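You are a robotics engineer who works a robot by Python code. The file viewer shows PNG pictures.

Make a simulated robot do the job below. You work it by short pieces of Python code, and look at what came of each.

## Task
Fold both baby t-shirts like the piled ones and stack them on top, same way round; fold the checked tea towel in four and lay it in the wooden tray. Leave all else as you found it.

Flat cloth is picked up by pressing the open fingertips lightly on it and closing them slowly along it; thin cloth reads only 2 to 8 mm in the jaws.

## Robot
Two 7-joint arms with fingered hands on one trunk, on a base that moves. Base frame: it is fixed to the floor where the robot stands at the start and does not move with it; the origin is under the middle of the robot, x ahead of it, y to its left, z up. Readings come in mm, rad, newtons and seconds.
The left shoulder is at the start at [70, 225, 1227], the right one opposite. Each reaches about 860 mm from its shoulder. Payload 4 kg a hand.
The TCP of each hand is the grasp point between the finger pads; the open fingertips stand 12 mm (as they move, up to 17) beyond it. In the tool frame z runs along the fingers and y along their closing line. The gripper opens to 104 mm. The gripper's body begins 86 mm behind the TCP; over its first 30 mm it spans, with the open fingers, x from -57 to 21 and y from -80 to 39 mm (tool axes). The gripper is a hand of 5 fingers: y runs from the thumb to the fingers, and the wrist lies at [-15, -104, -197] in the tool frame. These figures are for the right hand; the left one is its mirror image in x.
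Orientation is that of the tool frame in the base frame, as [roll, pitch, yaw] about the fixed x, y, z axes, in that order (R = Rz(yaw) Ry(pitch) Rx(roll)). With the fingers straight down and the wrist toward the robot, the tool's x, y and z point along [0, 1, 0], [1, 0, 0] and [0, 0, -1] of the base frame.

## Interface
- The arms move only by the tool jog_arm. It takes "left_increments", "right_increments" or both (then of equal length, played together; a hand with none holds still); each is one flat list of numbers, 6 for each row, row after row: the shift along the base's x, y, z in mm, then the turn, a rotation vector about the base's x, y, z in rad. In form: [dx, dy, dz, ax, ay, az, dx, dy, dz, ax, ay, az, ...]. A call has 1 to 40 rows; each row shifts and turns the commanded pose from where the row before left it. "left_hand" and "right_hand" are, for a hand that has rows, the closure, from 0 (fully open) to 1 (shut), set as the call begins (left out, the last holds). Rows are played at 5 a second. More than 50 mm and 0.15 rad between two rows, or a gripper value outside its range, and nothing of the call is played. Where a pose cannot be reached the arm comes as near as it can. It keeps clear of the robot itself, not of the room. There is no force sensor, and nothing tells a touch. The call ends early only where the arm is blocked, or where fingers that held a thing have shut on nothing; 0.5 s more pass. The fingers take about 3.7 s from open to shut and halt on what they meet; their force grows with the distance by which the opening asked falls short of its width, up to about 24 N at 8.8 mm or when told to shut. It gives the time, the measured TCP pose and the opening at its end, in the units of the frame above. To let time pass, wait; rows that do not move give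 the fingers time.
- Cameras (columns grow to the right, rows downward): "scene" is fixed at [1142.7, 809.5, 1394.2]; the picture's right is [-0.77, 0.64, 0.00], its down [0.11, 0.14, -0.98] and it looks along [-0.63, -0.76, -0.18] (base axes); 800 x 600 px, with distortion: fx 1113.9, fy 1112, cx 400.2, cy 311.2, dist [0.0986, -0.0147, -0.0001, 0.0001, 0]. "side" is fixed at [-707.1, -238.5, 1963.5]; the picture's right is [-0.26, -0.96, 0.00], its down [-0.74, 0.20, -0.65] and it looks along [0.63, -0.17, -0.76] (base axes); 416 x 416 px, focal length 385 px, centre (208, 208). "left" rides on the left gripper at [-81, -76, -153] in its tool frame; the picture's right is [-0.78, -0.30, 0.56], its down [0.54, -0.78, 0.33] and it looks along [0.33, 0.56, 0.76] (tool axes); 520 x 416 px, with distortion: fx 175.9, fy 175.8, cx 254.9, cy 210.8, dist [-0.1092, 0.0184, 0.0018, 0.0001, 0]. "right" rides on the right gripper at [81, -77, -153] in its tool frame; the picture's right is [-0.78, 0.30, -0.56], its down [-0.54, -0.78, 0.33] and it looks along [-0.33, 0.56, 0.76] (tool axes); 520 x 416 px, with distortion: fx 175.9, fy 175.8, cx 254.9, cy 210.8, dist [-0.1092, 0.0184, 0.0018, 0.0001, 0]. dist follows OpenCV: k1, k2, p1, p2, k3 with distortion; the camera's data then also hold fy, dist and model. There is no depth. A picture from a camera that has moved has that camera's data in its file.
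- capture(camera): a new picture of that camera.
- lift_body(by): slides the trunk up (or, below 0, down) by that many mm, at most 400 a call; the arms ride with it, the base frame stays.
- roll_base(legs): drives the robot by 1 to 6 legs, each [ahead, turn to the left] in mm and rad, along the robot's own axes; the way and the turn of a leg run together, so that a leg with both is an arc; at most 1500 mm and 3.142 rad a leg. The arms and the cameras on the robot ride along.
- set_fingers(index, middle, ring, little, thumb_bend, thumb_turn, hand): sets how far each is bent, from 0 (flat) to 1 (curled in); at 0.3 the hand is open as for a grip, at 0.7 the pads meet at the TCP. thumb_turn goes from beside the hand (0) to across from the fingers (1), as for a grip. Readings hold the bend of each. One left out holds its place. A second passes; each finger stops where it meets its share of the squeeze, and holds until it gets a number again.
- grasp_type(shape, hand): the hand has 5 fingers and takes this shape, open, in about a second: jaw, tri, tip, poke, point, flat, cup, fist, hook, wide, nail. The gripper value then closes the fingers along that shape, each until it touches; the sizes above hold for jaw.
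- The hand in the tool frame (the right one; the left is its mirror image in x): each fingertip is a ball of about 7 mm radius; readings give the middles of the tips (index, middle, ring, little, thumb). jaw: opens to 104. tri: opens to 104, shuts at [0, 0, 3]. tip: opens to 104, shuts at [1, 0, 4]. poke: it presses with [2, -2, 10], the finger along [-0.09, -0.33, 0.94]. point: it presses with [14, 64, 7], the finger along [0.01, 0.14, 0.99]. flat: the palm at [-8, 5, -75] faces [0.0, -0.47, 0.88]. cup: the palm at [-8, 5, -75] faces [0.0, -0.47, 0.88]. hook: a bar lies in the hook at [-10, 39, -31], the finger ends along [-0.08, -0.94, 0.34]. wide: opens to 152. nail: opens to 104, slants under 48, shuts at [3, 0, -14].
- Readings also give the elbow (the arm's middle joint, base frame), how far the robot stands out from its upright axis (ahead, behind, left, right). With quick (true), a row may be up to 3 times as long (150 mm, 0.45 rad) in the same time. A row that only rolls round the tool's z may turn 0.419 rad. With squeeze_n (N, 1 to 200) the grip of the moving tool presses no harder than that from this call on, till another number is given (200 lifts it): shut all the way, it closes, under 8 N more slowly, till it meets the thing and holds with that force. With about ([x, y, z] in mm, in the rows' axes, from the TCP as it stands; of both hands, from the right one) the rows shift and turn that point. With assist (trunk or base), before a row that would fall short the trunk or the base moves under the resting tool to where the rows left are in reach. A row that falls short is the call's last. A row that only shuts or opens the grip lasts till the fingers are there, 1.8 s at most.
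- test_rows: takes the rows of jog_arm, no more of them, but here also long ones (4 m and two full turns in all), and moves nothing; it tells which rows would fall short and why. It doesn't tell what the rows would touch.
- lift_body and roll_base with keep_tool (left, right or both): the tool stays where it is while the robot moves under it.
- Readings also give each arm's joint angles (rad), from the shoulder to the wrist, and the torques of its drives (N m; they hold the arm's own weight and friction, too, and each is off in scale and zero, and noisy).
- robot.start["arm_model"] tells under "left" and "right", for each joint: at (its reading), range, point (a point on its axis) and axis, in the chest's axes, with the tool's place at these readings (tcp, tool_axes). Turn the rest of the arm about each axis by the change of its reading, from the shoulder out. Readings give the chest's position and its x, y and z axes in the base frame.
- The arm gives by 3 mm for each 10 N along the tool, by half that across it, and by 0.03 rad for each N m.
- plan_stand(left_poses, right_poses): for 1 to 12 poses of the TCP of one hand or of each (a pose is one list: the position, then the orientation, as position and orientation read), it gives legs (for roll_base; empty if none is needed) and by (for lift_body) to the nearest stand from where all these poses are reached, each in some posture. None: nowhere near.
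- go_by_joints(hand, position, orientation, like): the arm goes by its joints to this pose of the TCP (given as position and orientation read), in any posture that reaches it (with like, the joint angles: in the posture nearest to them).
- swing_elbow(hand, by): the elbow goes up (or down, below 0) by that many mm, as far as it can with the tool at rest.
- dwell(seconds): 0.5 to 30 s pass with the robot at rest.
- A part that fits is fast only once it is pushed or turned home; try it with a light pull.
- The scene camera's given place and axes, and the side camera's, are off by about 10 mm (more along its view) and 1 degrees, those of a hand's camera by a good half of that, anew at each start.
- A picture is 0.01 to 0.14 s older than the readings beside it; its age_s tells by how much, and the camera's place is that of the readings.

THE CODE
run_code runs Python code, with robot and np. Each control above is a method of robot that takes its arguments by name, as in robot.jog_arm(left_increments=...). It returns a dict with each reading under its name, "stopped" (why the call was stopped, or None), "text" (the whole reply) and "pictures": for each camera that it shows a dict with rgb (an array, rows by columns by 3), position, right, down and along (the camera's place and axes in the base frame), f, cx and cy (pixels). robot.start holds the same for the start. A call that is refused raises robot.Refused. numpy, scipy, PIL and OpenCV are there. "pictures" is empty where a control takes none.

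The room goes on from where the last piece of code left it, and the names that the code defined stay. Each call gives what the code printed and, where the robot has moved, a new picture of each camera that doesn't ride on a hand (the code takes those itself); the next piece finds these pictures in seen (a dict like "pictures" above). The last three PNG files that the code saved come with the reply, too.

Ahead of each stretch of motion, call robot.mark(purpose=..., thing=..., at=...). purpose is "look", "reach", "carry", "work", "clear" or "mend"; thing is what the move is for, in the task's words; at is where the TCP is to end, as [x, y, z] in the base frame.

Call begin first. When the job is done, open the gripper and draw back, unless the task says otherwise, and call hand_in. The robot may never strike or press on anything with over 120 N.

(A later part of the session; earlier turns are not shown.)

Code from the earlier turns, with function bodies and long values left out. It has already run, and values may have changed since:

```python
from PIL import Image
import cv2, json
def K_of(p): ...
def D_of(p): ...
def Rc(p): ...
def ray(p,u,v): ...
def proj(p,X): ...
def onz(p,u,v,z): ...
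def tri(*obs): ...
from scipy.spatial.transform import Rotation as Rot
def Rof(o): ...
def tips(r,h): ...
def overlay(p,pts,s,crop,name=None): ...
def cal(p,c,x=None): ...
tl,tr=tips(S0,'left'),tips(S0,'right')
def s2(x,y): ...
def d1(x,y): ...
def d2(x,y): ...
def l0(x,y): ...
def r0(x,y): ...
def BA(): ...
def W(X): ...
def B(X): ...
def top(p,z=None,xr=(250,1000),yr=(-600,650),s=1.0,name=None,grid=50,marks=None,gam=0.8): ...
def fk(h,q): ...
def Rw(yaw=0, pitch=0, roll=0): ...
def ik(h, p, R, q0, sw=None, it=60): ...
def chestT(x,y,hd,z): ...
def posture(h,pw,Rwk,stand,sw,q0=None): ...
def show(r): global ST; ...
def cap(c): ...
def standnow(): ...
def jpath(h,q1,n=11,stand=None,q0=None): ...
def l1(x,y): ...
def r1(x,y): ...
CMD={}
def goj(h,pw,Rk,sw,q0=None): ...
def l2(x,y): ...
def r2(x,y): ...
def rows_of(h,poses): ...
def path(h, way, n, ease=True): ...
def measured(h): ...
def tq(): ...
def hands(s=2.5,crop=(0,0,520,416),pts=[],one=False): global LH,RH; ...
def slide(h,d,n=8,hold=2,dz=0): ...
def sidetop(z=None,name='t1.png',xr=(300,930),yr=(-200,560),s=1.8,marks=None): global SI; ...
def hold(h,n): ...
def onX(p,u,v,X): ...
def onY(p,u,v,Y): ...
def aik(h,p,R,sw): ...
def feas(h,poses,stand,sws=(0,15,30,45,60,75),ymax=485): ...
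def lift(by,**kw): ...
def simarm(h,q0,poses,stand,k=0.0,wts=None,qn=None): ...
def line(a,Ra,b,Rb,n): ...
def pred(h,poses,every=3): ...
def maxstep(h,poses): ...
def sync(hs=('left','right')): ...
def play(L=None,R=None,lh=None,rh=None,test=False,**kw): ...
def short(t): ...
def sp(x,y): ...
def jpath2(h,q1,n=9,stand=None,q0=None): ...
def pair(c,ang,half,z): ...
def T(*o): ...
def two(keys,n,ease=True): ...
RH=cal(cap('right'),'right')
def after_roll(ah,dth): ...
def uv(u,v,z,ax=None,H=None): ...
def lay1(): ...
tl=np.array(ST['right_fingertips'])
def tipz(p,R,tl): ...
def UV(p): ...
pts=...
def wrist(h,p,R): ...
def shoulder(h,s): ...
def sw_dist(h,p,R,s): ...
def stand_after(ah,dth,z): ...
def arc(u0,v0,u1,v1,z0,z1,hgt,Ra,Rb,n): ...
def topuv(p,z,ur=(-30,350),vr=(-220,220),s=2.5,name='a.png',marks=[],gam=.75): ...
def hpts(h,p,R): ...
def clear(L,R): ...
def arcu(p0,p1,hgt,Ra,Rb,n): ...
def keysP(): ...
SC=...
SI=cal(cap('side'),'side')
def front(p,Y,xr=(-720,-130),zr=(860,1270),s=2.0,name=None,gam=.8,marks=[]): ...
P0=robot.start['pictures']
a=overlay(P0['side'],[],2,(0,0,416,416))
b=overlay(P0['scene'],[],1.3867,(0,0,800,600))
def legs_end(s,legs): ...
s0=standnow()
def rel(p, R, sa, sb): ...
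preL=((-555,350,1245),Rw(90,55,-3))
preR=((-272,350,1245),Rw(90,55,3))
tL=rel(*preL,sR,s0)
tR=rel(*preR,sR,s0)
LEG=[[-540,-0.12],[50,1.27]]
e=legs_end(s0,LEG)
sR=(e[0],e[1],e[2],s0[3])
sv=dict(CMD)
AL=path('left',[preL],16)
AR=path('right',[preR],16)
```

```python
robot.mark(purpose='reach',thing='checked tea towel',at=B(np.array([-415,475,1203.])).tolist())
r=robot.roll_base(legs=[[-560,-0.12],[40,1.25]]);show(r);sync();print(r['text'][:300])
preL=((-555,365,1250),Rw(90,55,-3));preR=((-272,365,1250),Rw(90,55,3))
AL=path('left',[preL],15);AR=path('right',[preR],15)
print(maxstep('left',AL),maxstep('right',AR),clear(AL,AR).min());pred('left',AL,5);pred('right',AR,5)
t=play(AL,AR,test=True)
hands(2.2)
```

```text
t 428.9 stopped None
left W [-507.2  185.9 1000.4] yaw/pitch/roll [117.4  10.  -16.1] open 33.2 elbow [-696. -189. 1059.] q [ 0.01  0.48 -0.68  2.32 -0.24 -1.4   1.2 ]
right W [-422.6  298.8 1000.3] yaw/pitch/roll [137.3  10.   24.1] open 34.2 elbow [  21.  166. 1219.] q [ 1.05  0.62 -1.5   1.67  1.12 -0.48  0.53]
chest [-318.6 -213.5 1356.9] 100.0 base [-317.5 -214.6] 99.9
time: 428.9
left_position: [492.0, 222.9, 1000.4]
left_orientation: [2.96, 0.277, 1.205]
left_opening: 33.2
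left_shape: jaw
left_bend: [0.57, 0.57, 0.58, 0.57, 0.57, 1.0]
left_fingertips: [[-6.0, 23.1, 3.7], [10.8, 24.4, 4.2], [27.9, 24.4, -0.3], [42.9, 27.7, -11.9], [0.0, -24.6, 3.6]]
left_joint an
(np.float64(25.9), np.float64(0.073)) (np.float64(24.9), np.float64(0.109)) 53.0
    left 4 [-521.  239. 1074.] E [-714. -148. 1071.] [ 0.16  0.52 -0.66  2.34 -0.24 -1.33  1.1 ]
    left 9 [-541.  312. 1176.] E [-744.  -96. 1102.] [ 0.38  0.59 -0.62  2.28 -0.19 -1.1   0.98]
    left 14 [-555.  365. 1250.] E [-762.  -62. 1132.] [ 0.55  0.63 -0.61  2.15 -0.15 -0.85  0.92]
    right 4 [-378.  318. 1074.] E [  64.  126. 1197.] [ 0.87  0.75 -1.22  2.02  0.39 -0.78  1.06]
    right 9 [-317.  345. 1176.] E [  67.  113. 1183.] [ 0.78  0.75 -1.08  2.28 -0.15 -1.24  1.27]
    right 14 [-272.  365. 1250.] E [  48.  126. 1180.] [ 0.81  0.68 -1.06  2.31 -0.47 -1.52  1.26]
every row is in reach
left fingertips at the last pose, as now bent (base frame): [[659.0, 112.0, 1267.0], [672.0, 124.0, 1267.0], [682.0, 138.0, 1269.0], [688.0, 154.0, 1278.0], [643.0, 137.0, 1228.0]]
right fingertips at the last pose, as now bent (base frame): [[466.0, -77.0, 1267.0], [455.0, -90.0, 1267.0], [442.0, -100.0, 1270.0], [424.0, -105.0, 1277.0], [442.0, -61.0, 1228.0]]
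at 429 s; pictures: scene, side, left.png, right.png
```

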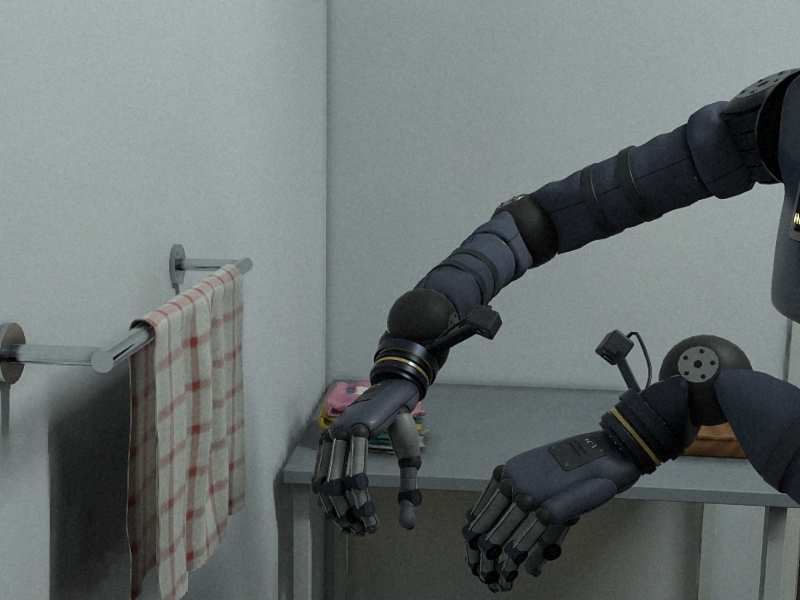

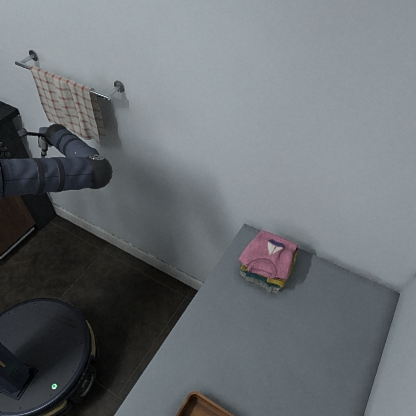

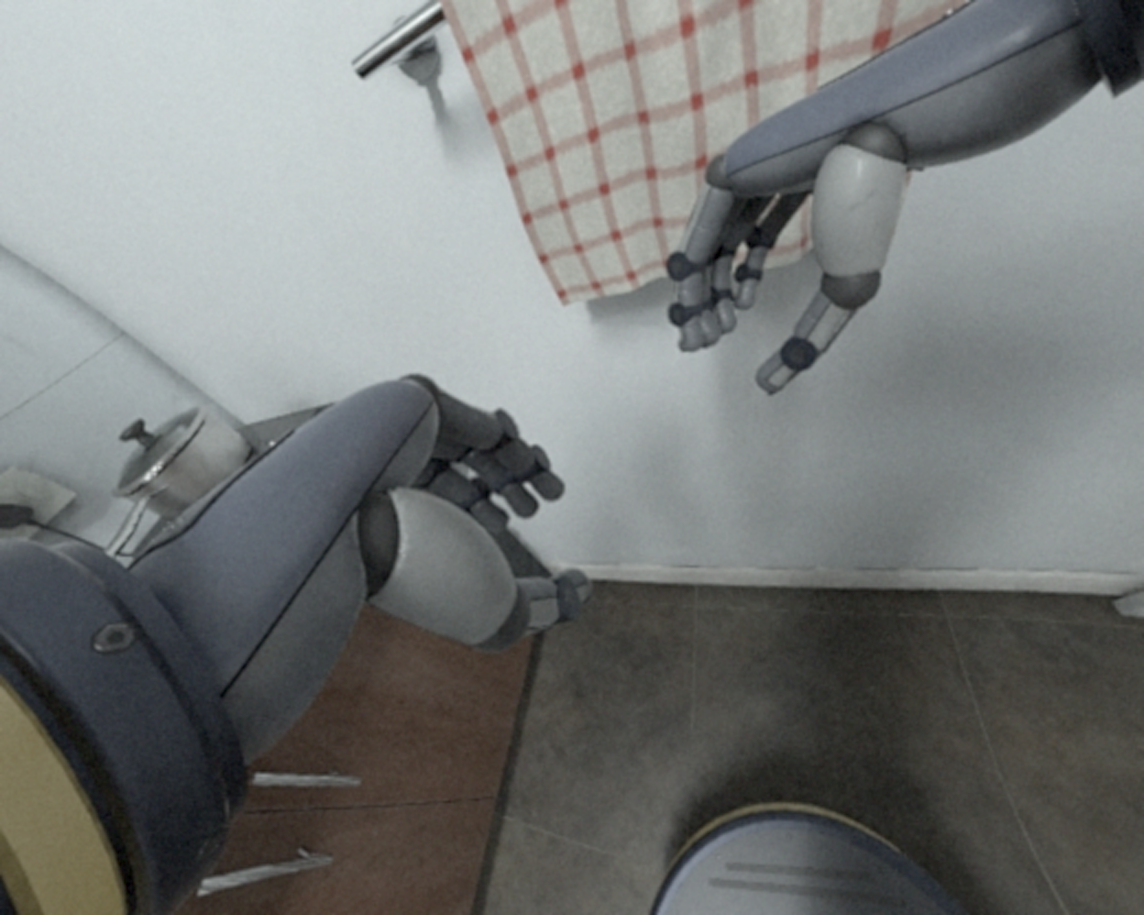

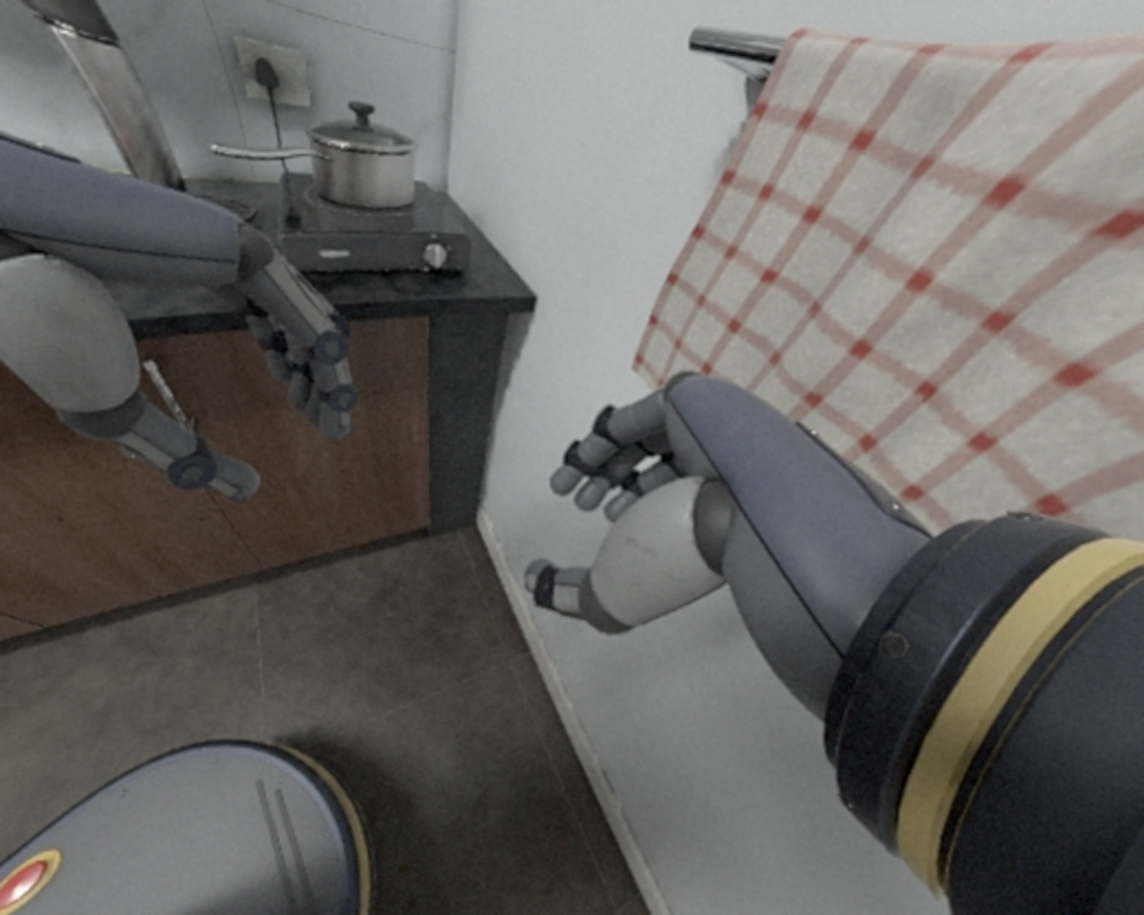

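```python
LH0,RH0=LH,RH
r=play(AL,AR,0.5,0.5)
hands(2.2);SC=cal(cap('scene'),'scene')
a=front(LH,463,s=1.5);b=front(RH,463,s=1.5);Image.fromarray(np.hstack([a,b])).save('c.png')
```

```text
t 432.4 stopped None
left W [-555.5  365.1 1250.3] yaw/pitch/roll [89.7 54.8 -2.7] open 50.2 elbow [-762.  -62. 1132.] q [ 0.55  0.63 -0.6   2.16 -0.14 -0.86  0.91]
right W [-272.2  364.8 1250. ] yaw/pitch/roll [89.8 55.   3.2] open 50.2 elbow [  47.  125. 1179.] q [ 0.8   0.68 -1.06  2.31 -0.48 -1.52  1.25]
chest [-318.8 -213.  1357.3] 100.0 base [-317.5 -214.6] 99.9
left err [-0.5  0.1  0.3] [-0.2  0.2 -0.1] tipsW z [1274.2 1274.  1277.4 1284.9 1221. ]
right err [-0.2 -0.2  0. ] [-0.   0.1 -0. ] tipsW z [1274.6 1274.4 1276.3 1284.8 1220.7]
at 432 s; pictures: scene, side, left.png, right.png, c.png
```

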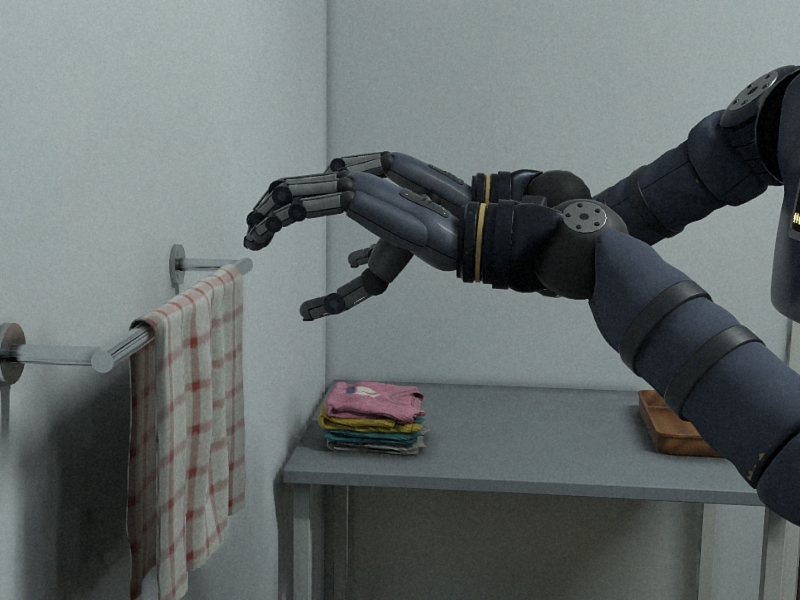

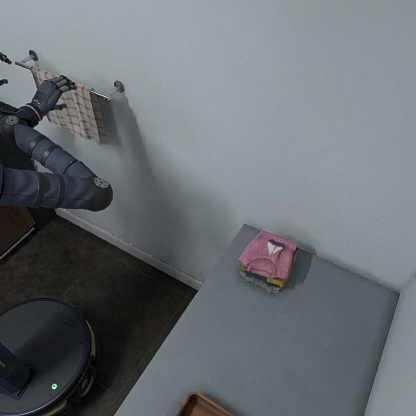

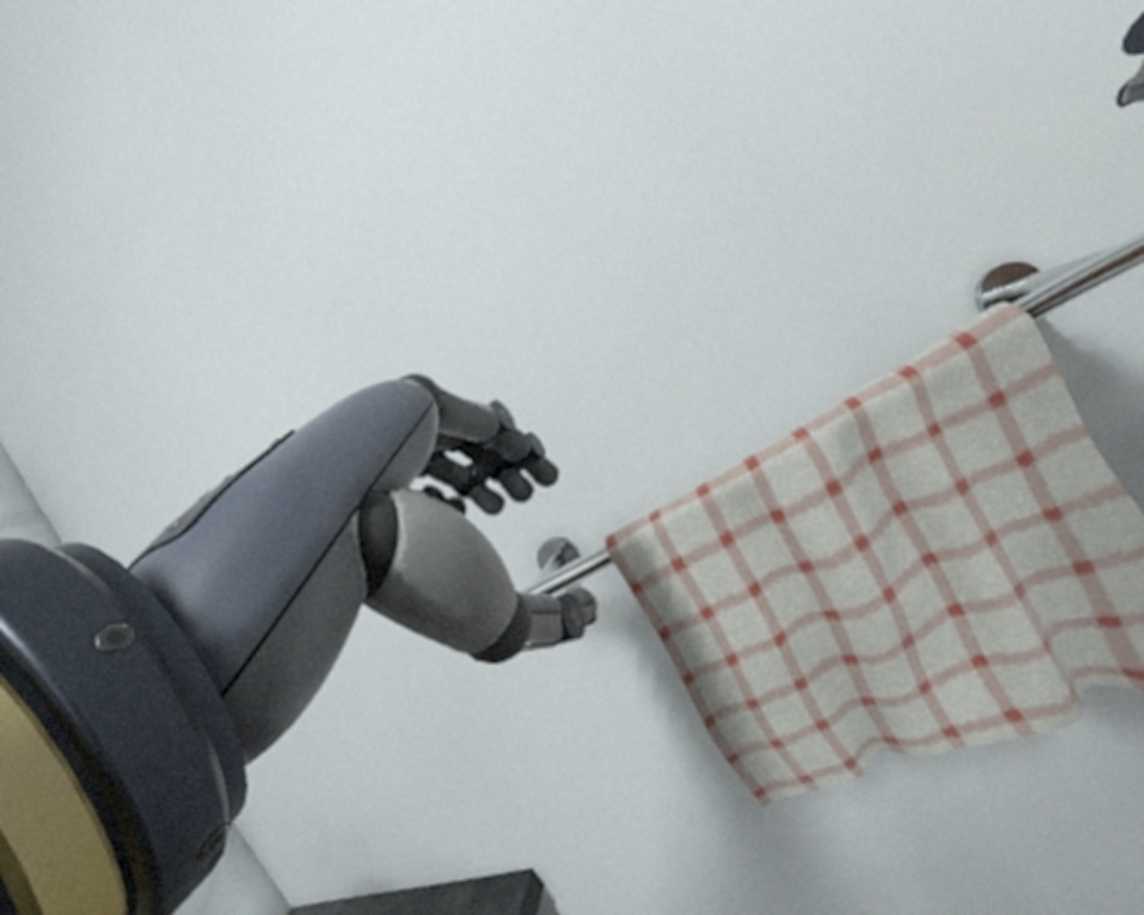

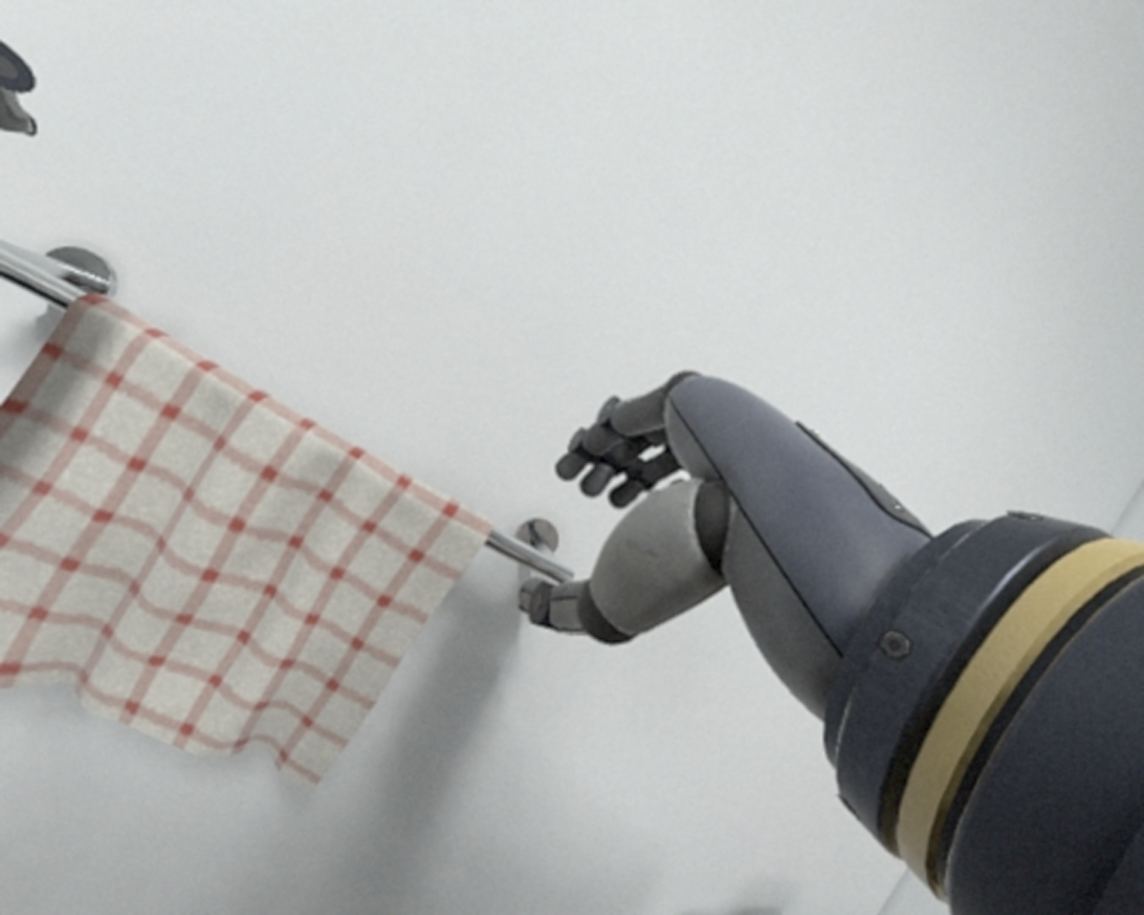

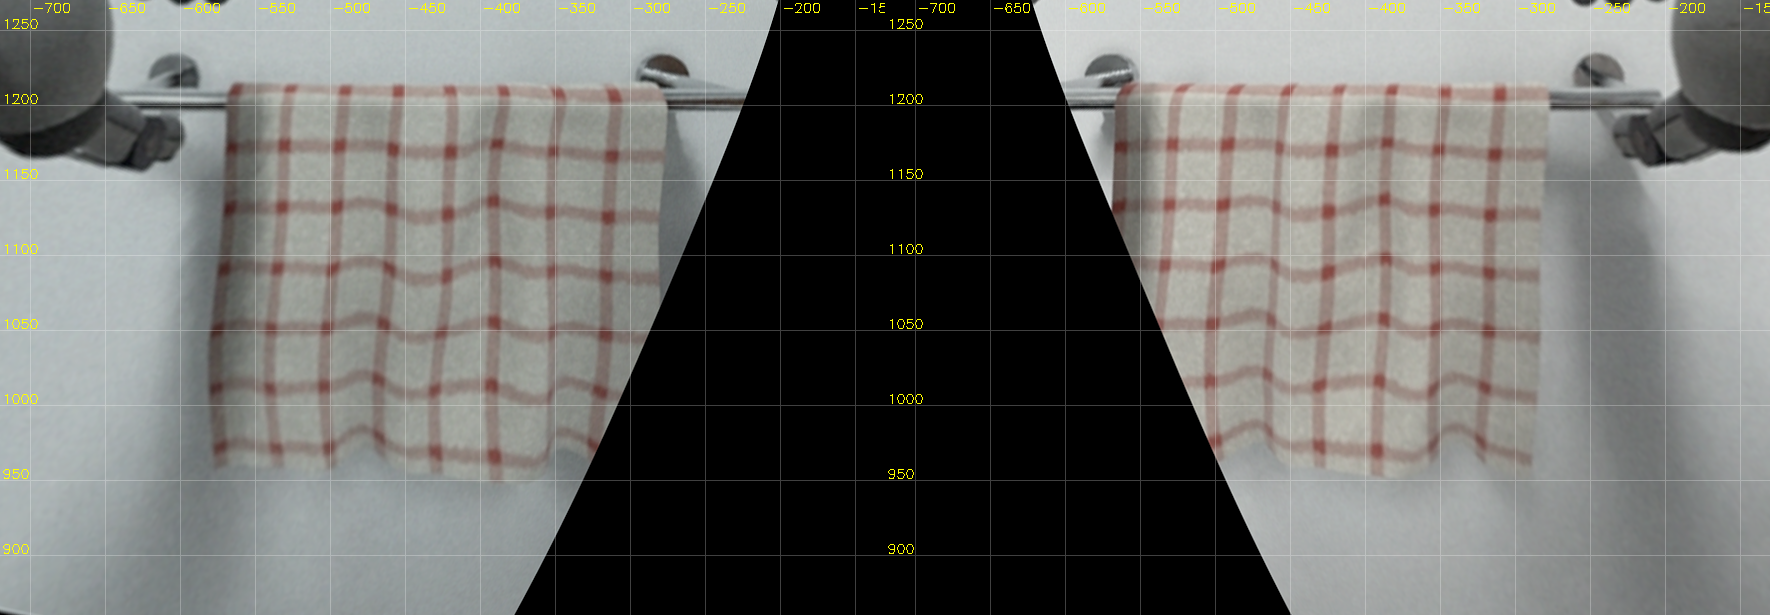

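```python
import inspect
hands()
print(CMD)
```

```text
{'left': (array([-555.,  365., 1250.]), array([[-0.999,  0.   ,  0.052],
       [ 0.043,  0.574,  0.818],
       [-0.03 ,  0.819, -0.573]])), 'right': (array([-272.,  365., 1250.]), array([[-0.999,  0.   , -0.052],
       [-0.043,  0.574,  0.818],
       [ 0.03 ,  0.819, -0.573]]))}
at 432 s; pictures: left.png, right.png
```

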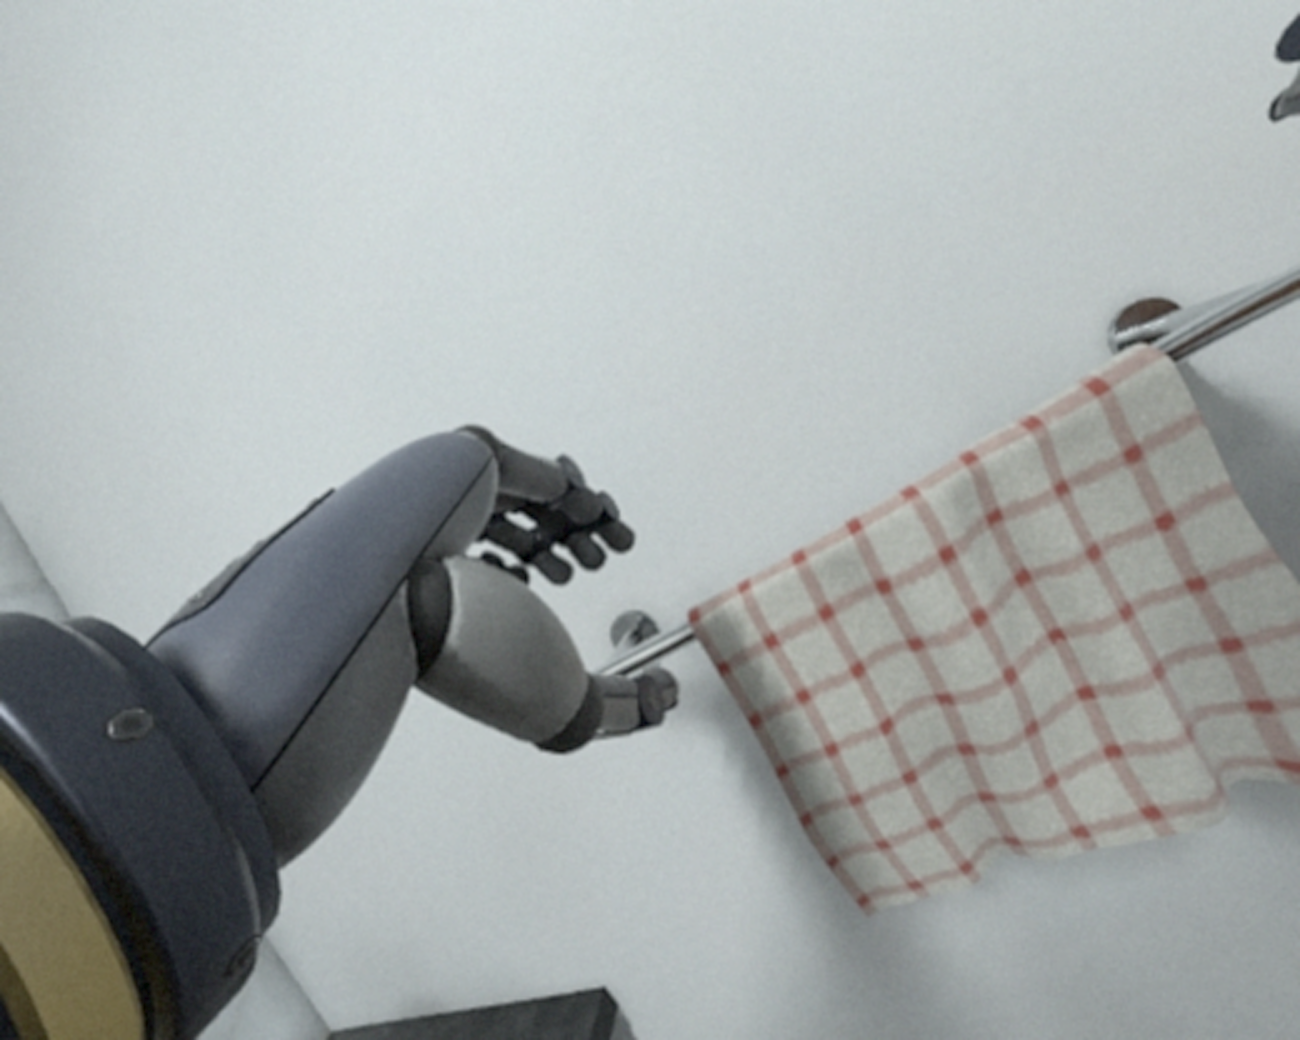

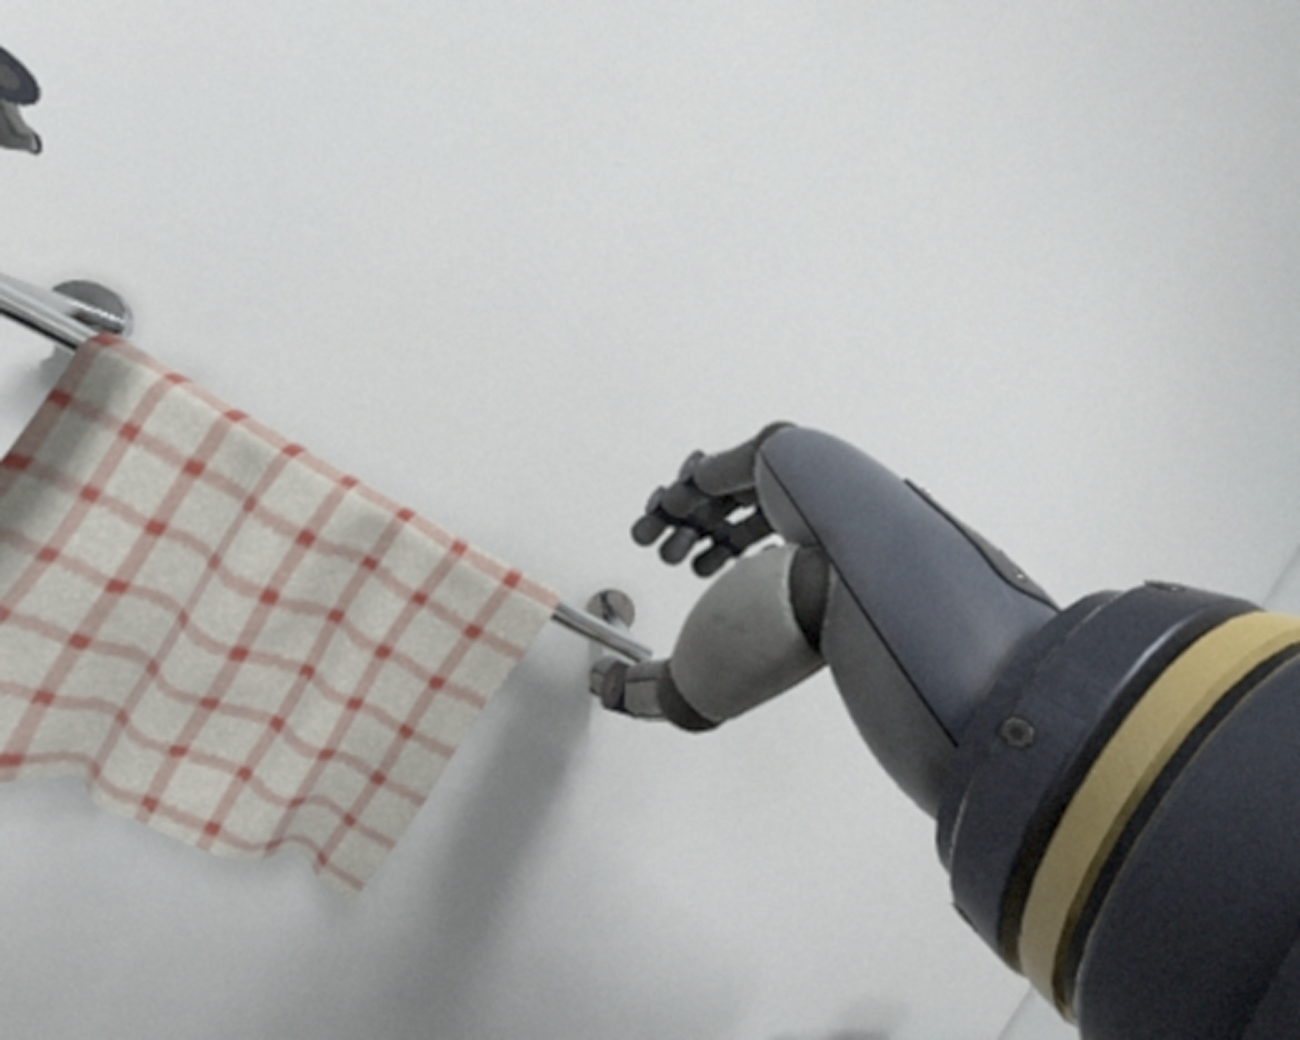

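```python
l0=[(695,614), (744,587), (799,557), (854,526), (909,493), (969,459), (1032,423), (1097,386)]
r0=[(104,340), (175,378), (235,415), (293,450), (349,483), (405,515), (458,547), (511,579)]
l1=[(723,667), (771,640), (826,611), (884,586), (946,553), (994,516), (1062,488), (1133,454)]
r1=[(60,398), (129,431), (195,467), (251,505), (310,535), (370,563), (421,598), (472,632)]
f=lambda q:(q[0]/2.5-.5,q[1]/2.5-.5)
for a,b in ((l0,r0),(l1,r1)):
    for p,q in zip(a,b): print(T((LH,*f(p)),(RH,*f(q))))
    print()
print('right top corner',T((LH,*f((1160,349))),(RH,*f((556,603)))))
print('left top corner',T((LH,*f((690,617))),(RH,*f((82,346)))))
print('rosette L',T((LH,*f((634,632))),(RH,*f((90,310)))))
print('rosette R',T((LH,*f((1146,330))),(RH,*f((611,611)))))
print(W(LH['position']),W(RH['position']))
SC=cal(cap('scene'),'scene')
a=overlay(SC,[],2,(0,0,800,600),'scene.png')
```

```text
(array([-563.1,  467.5, 1209.5]), [0.5, 0.5])
(array([-528.1,  471.4, 1209.1]), [0.3, 0.3])
(array([-490. ,  468.9, 1208.9]), [0.2, 0.2])
(array([-454.1,  469.1, 1208.4]), [0.2, 0.2])
(array([-419. ,  469.4, 1208.4]), [0.0, 0.0])
(array([-383. ,  467.8, 1208.4]), [0.4, 0.4])
(array([-347.5,  463.9, 1208.3]), [0.4, 0.4])
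(array([-310.9,  463.1, 1207.3]), [0.2, 0.2])

(array([-567.2,  468.2, 1170.6]), [0.0, 0.0])
(array([-530.7,  465.3, 1173.2]), [0.1, 0.1])
(array([-493.3,  466. , 1173.2]), [0.3, 0.3])
(array([-457.8,  465.5, 1170.2]), [0.4, 0.4])
(array([-420.7,  460.3, 1172.6]), [1.3, 1.3])
(array([-386.4,  469.1, 1172.9]), [0.2, 0.2])
(array([-350.7,  464.4, 1169.8]), [0.8, 0.8])
(array([-314.6,  459.6, 1167.9]), [0.2, 0.2])

right top corner (array([-279.8,  459.9, 1208.1]), [0.4, 0.4])
left top corner (array([-565.7,  463.1, 1206.4]), [4.5, 4.5])
rosette L (array([-642. ,  546. , 1203.1]), [0.1, 0.1])
rosette R (array([-216.5,  542.1, 1203.2]), [1.1, 1.1])
[-481.695  201.73  1274.363] [-342.114  194.685 1274.384]
at 432 s; pictures: scene.png
```

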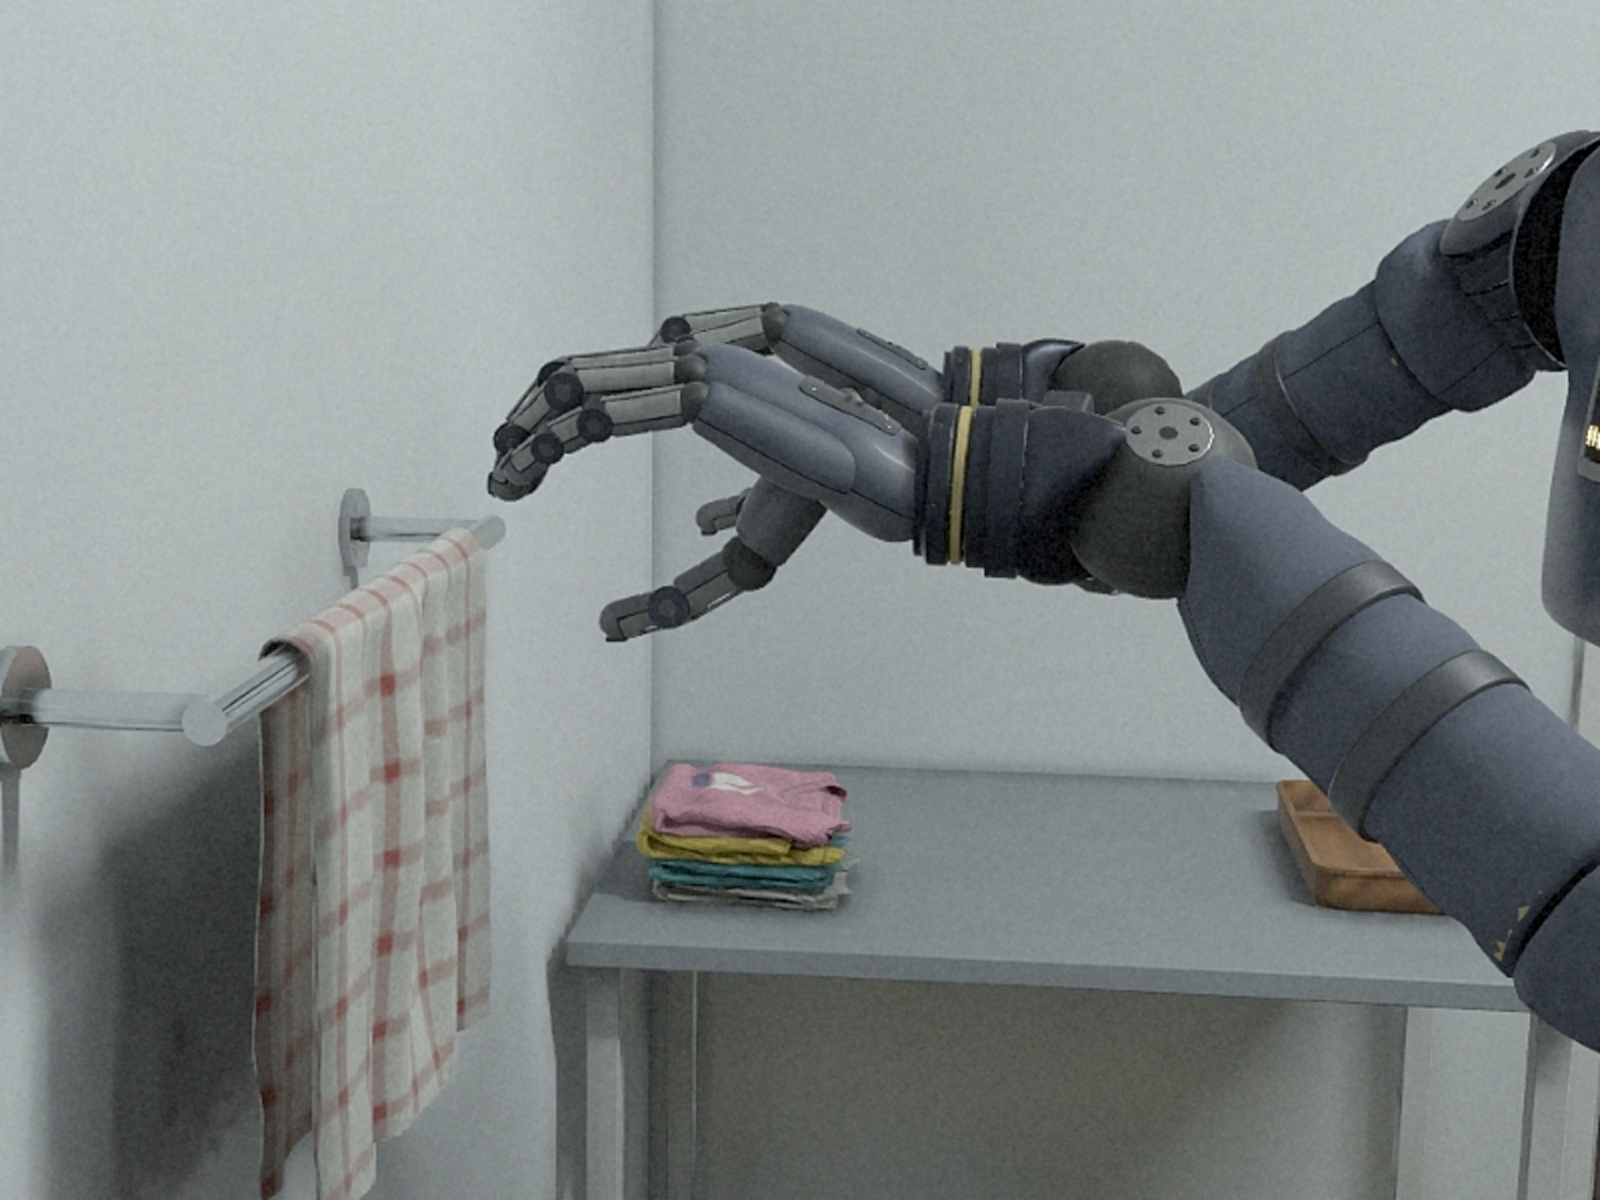

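```python
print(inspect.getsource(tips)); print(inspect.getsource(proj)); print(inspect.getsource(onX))
r=robot.capture(camera='scene')
tl=tips(r,'left');tr=tips(r,'right')
print(W(tl).round(1),W(tr).round(1))
pts=list(tl)+list(tr)+[B(np.array([x,475,1203.])) for x in (-661,-568,-277,-204)]
a=overlay(SC,pts,4,(0,140,420,400),'scene.png')
print(W(SC['position']))
```

```text
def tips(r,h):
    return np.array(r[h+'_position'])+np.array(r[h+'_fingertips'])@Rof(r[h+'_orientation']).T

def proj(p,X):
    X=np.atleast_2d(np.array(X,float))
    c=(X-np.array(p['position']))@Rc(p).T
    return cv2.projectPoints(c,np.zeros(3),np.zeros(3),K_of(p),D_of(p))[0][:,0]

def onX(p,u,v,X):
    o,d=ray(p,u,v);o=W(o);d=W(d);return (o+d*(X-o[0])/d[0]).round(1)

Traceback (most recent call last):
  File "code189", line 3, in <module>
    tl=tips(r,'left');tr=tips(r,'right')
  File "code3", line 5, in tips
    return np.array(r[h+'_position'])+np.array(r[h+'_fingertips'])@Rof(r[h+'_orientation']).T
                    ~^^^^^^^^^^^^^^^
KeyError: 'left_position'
at 432 s; pictures: none, as the robot has not moved
```

```python
print(ST.keys() if isinstance(ST,dict) else type(ST))
tl=tips(ST,'left');tr=tips(ST,'right')
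print(W(tl).round(1),W(tr).round(1))
pts=list(tl)+list(tr)+[B(np.array([x,475,1203.])) for x in (-661,-568,-277,-204)]
a=overlay(SC,pts,4,(0,140,420,400),'scene.png')
print(W(SC['position']))
```

```text
dict_keys(['stopped', 'text', 'time', 'left_position', 'left_orientation', 'left_opening', 'left_shape', 'left_bend', 'left_fingertips', 'left_joint angles', 'left_joint torques', 'left_elbow', 'right_position', 'right_orientation', 'right_opening', 'right_shape', 'right_bend', 'right_fingertips', 'right_joint angles', 'right_joint torques', 'right_elbow', "left joints allow a turn about the tool's z of", "right joints allow a turn about the tool's z of", 'trunk travel left (down, up)', 'robot x, y, heading', 'stands out', 'chest position', 'chest axes', 'pictures'])
[[-548.7  387.3 1274.2]
 [-566.3  387.2 1274. ]
 [-583.5  386.2 1277.4]
 [-599.3  377.5 1284.9]
 [-555.4  348.1 1221. ]] [[-278.8  386.4 1274.6]
 [-261.3  387.6 1274.4]
 [-244.9  385.3 1276.3]
 [-229.1  377.1 1284.8]
 [-272.7  348.  1220.7]]
[-1398.086   211.501  1386.471]
at 432 s; pictures: scene.png
```

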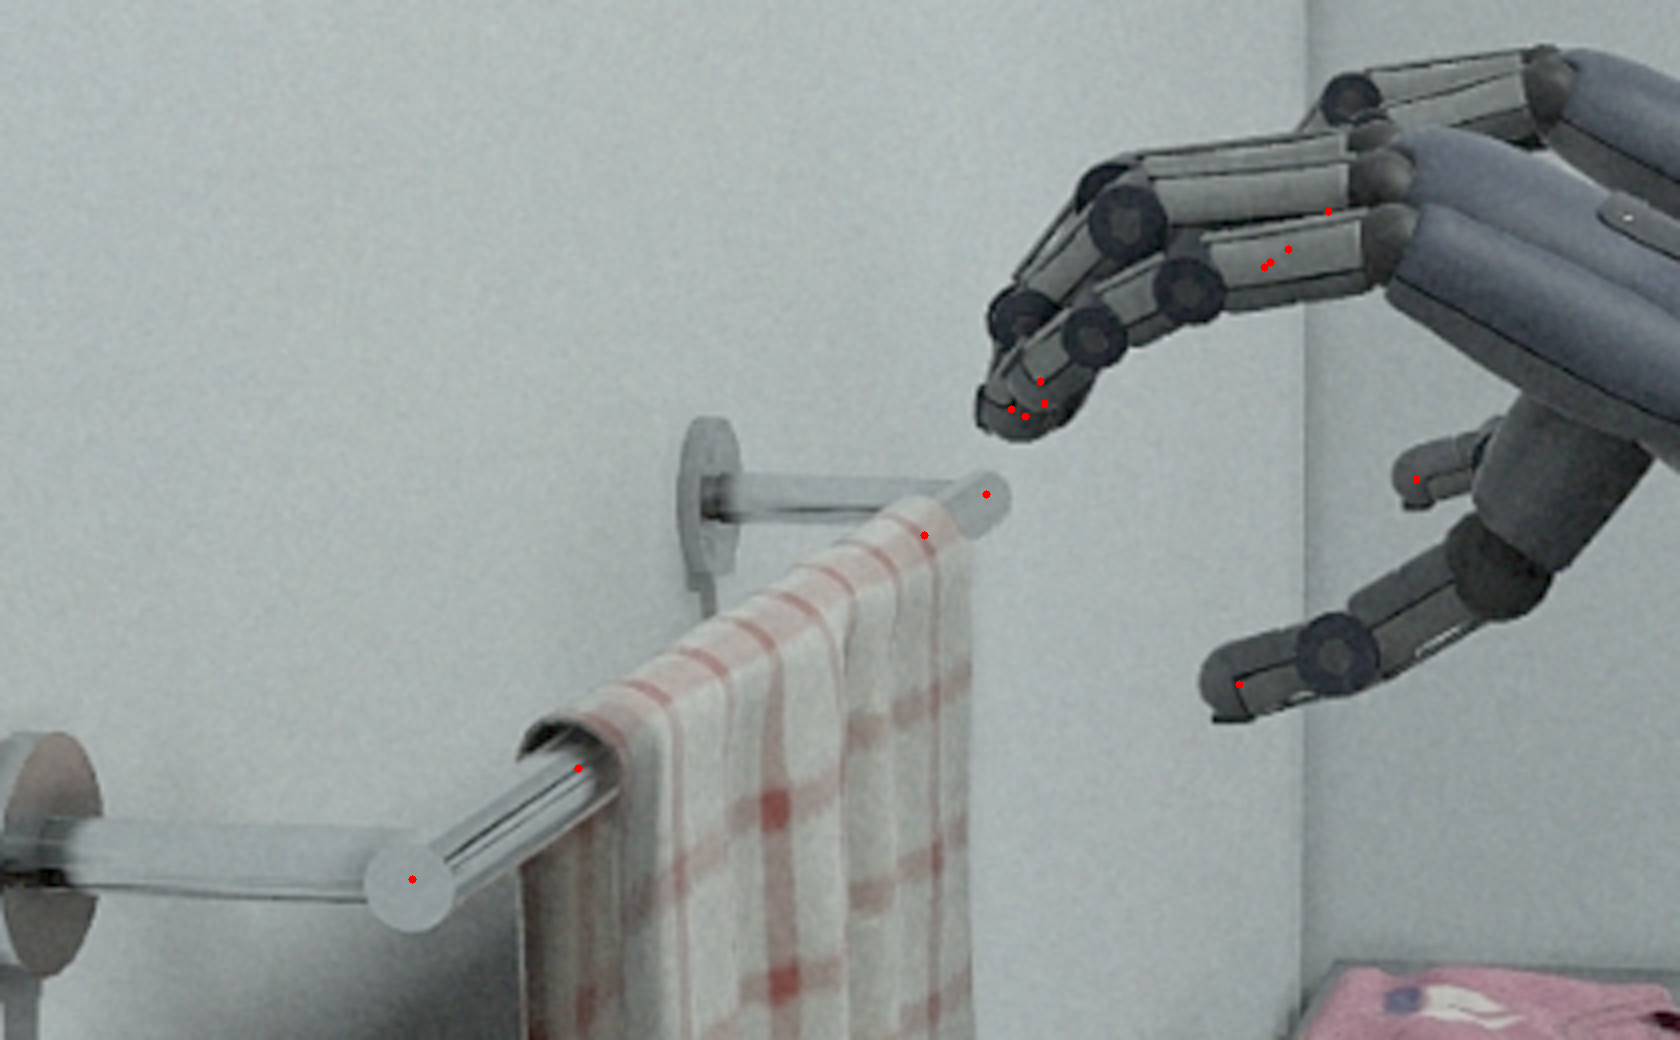

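```python
RAIL=np.array([0,475.3,1202.])
Rg=Rw(90,62,0)
zt=Rg[:,2];yt=Rg[:,1]
GL=RAIL+[-548,0,0]-zt*2.5-yt*1.0; GR=RAIL+[-298,0,0]-zt*2.5-yt*1.0
L=path('left',[(GL-zt*45,Rg),(GL,Rg)],8);R=path('right',[(GR-zt*45,Rg),(GR,Rg)],8)
print(maxstep('left',L),maxstep('right',R)) if maxstep.__code__.co_argcount>1 else None
t=play(L,R,test=True)
print(GL,GR)
if 'every row is in reach' in t:
    robot.mark(purpose='reach',thing='checked tea towel',at=B(GL).tolist())
    r=play(L,R)
    SC=cal(cap('scene'),'scene');overlay(SC,[],4,(0,140,420,400),'scene.png');hands(4,(150,120,400,340))
```

```text
(np.float64(18.2), np.float64(0.033)) (np.float64(18.7), np.float64(0.032))
every row is in reach
left fingertips at the last pose, as now bent (base frame): [[731.0, 29.0, 1229.0], [743.0, 41.0, 1229.0], [753.0, 55.0, 1232.0], [757.0, 73.0, 1239.0], [713.0, 56.0, 1171.0]]
right fingertips at the last pose, as now bent (base frame): [[562.0, -138.0, 1229.0], [550.0, -150.0, 1229.0], [536.0, -158.0, 1231.0], [518.0, -163.0, 1239.0], [535.0, -119.0, 1171.0]]
[-548.     472.623 1202.291] [-298.     472.623 1202.291]
t 434.5 stopped None
left W [-547.5  473.  1201.8] yaw/pitch/roll [90.2 61.8 -0.4] open 50.2 elbow [-681.  -19. 1100.] q [ 0.57  0.33 -0.57  1.67 -0.54 -0.49  1.02]
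right W [-297.9  473.8 1201.3] yaw/pitch/roll [90.2 61.8 -0.2] open 50.2 elbow [   6.  141. 1169.] q [ 0.84  0.55 -1.13  1.82 -0.7  -1.25  1.47]
chest [-318.7 -212.7 1356.9] 100.0 base [-317.5 -214.6] 99.9
left err [ 0.5  0.3 -0.5] [-0.2 -0.2 -0.2] tipsW z [1228.2 1228.2 1231.8 1238.5 1170.6]
right err [ 0.1  1.2 -1. ] [-0.2 -0.1  0. ] tipsW z [1228.1 1228.6 1230.6 1238.5 1170.2]
at 435 s; pictures: scene, side, scene.png, left.png, right.png
```

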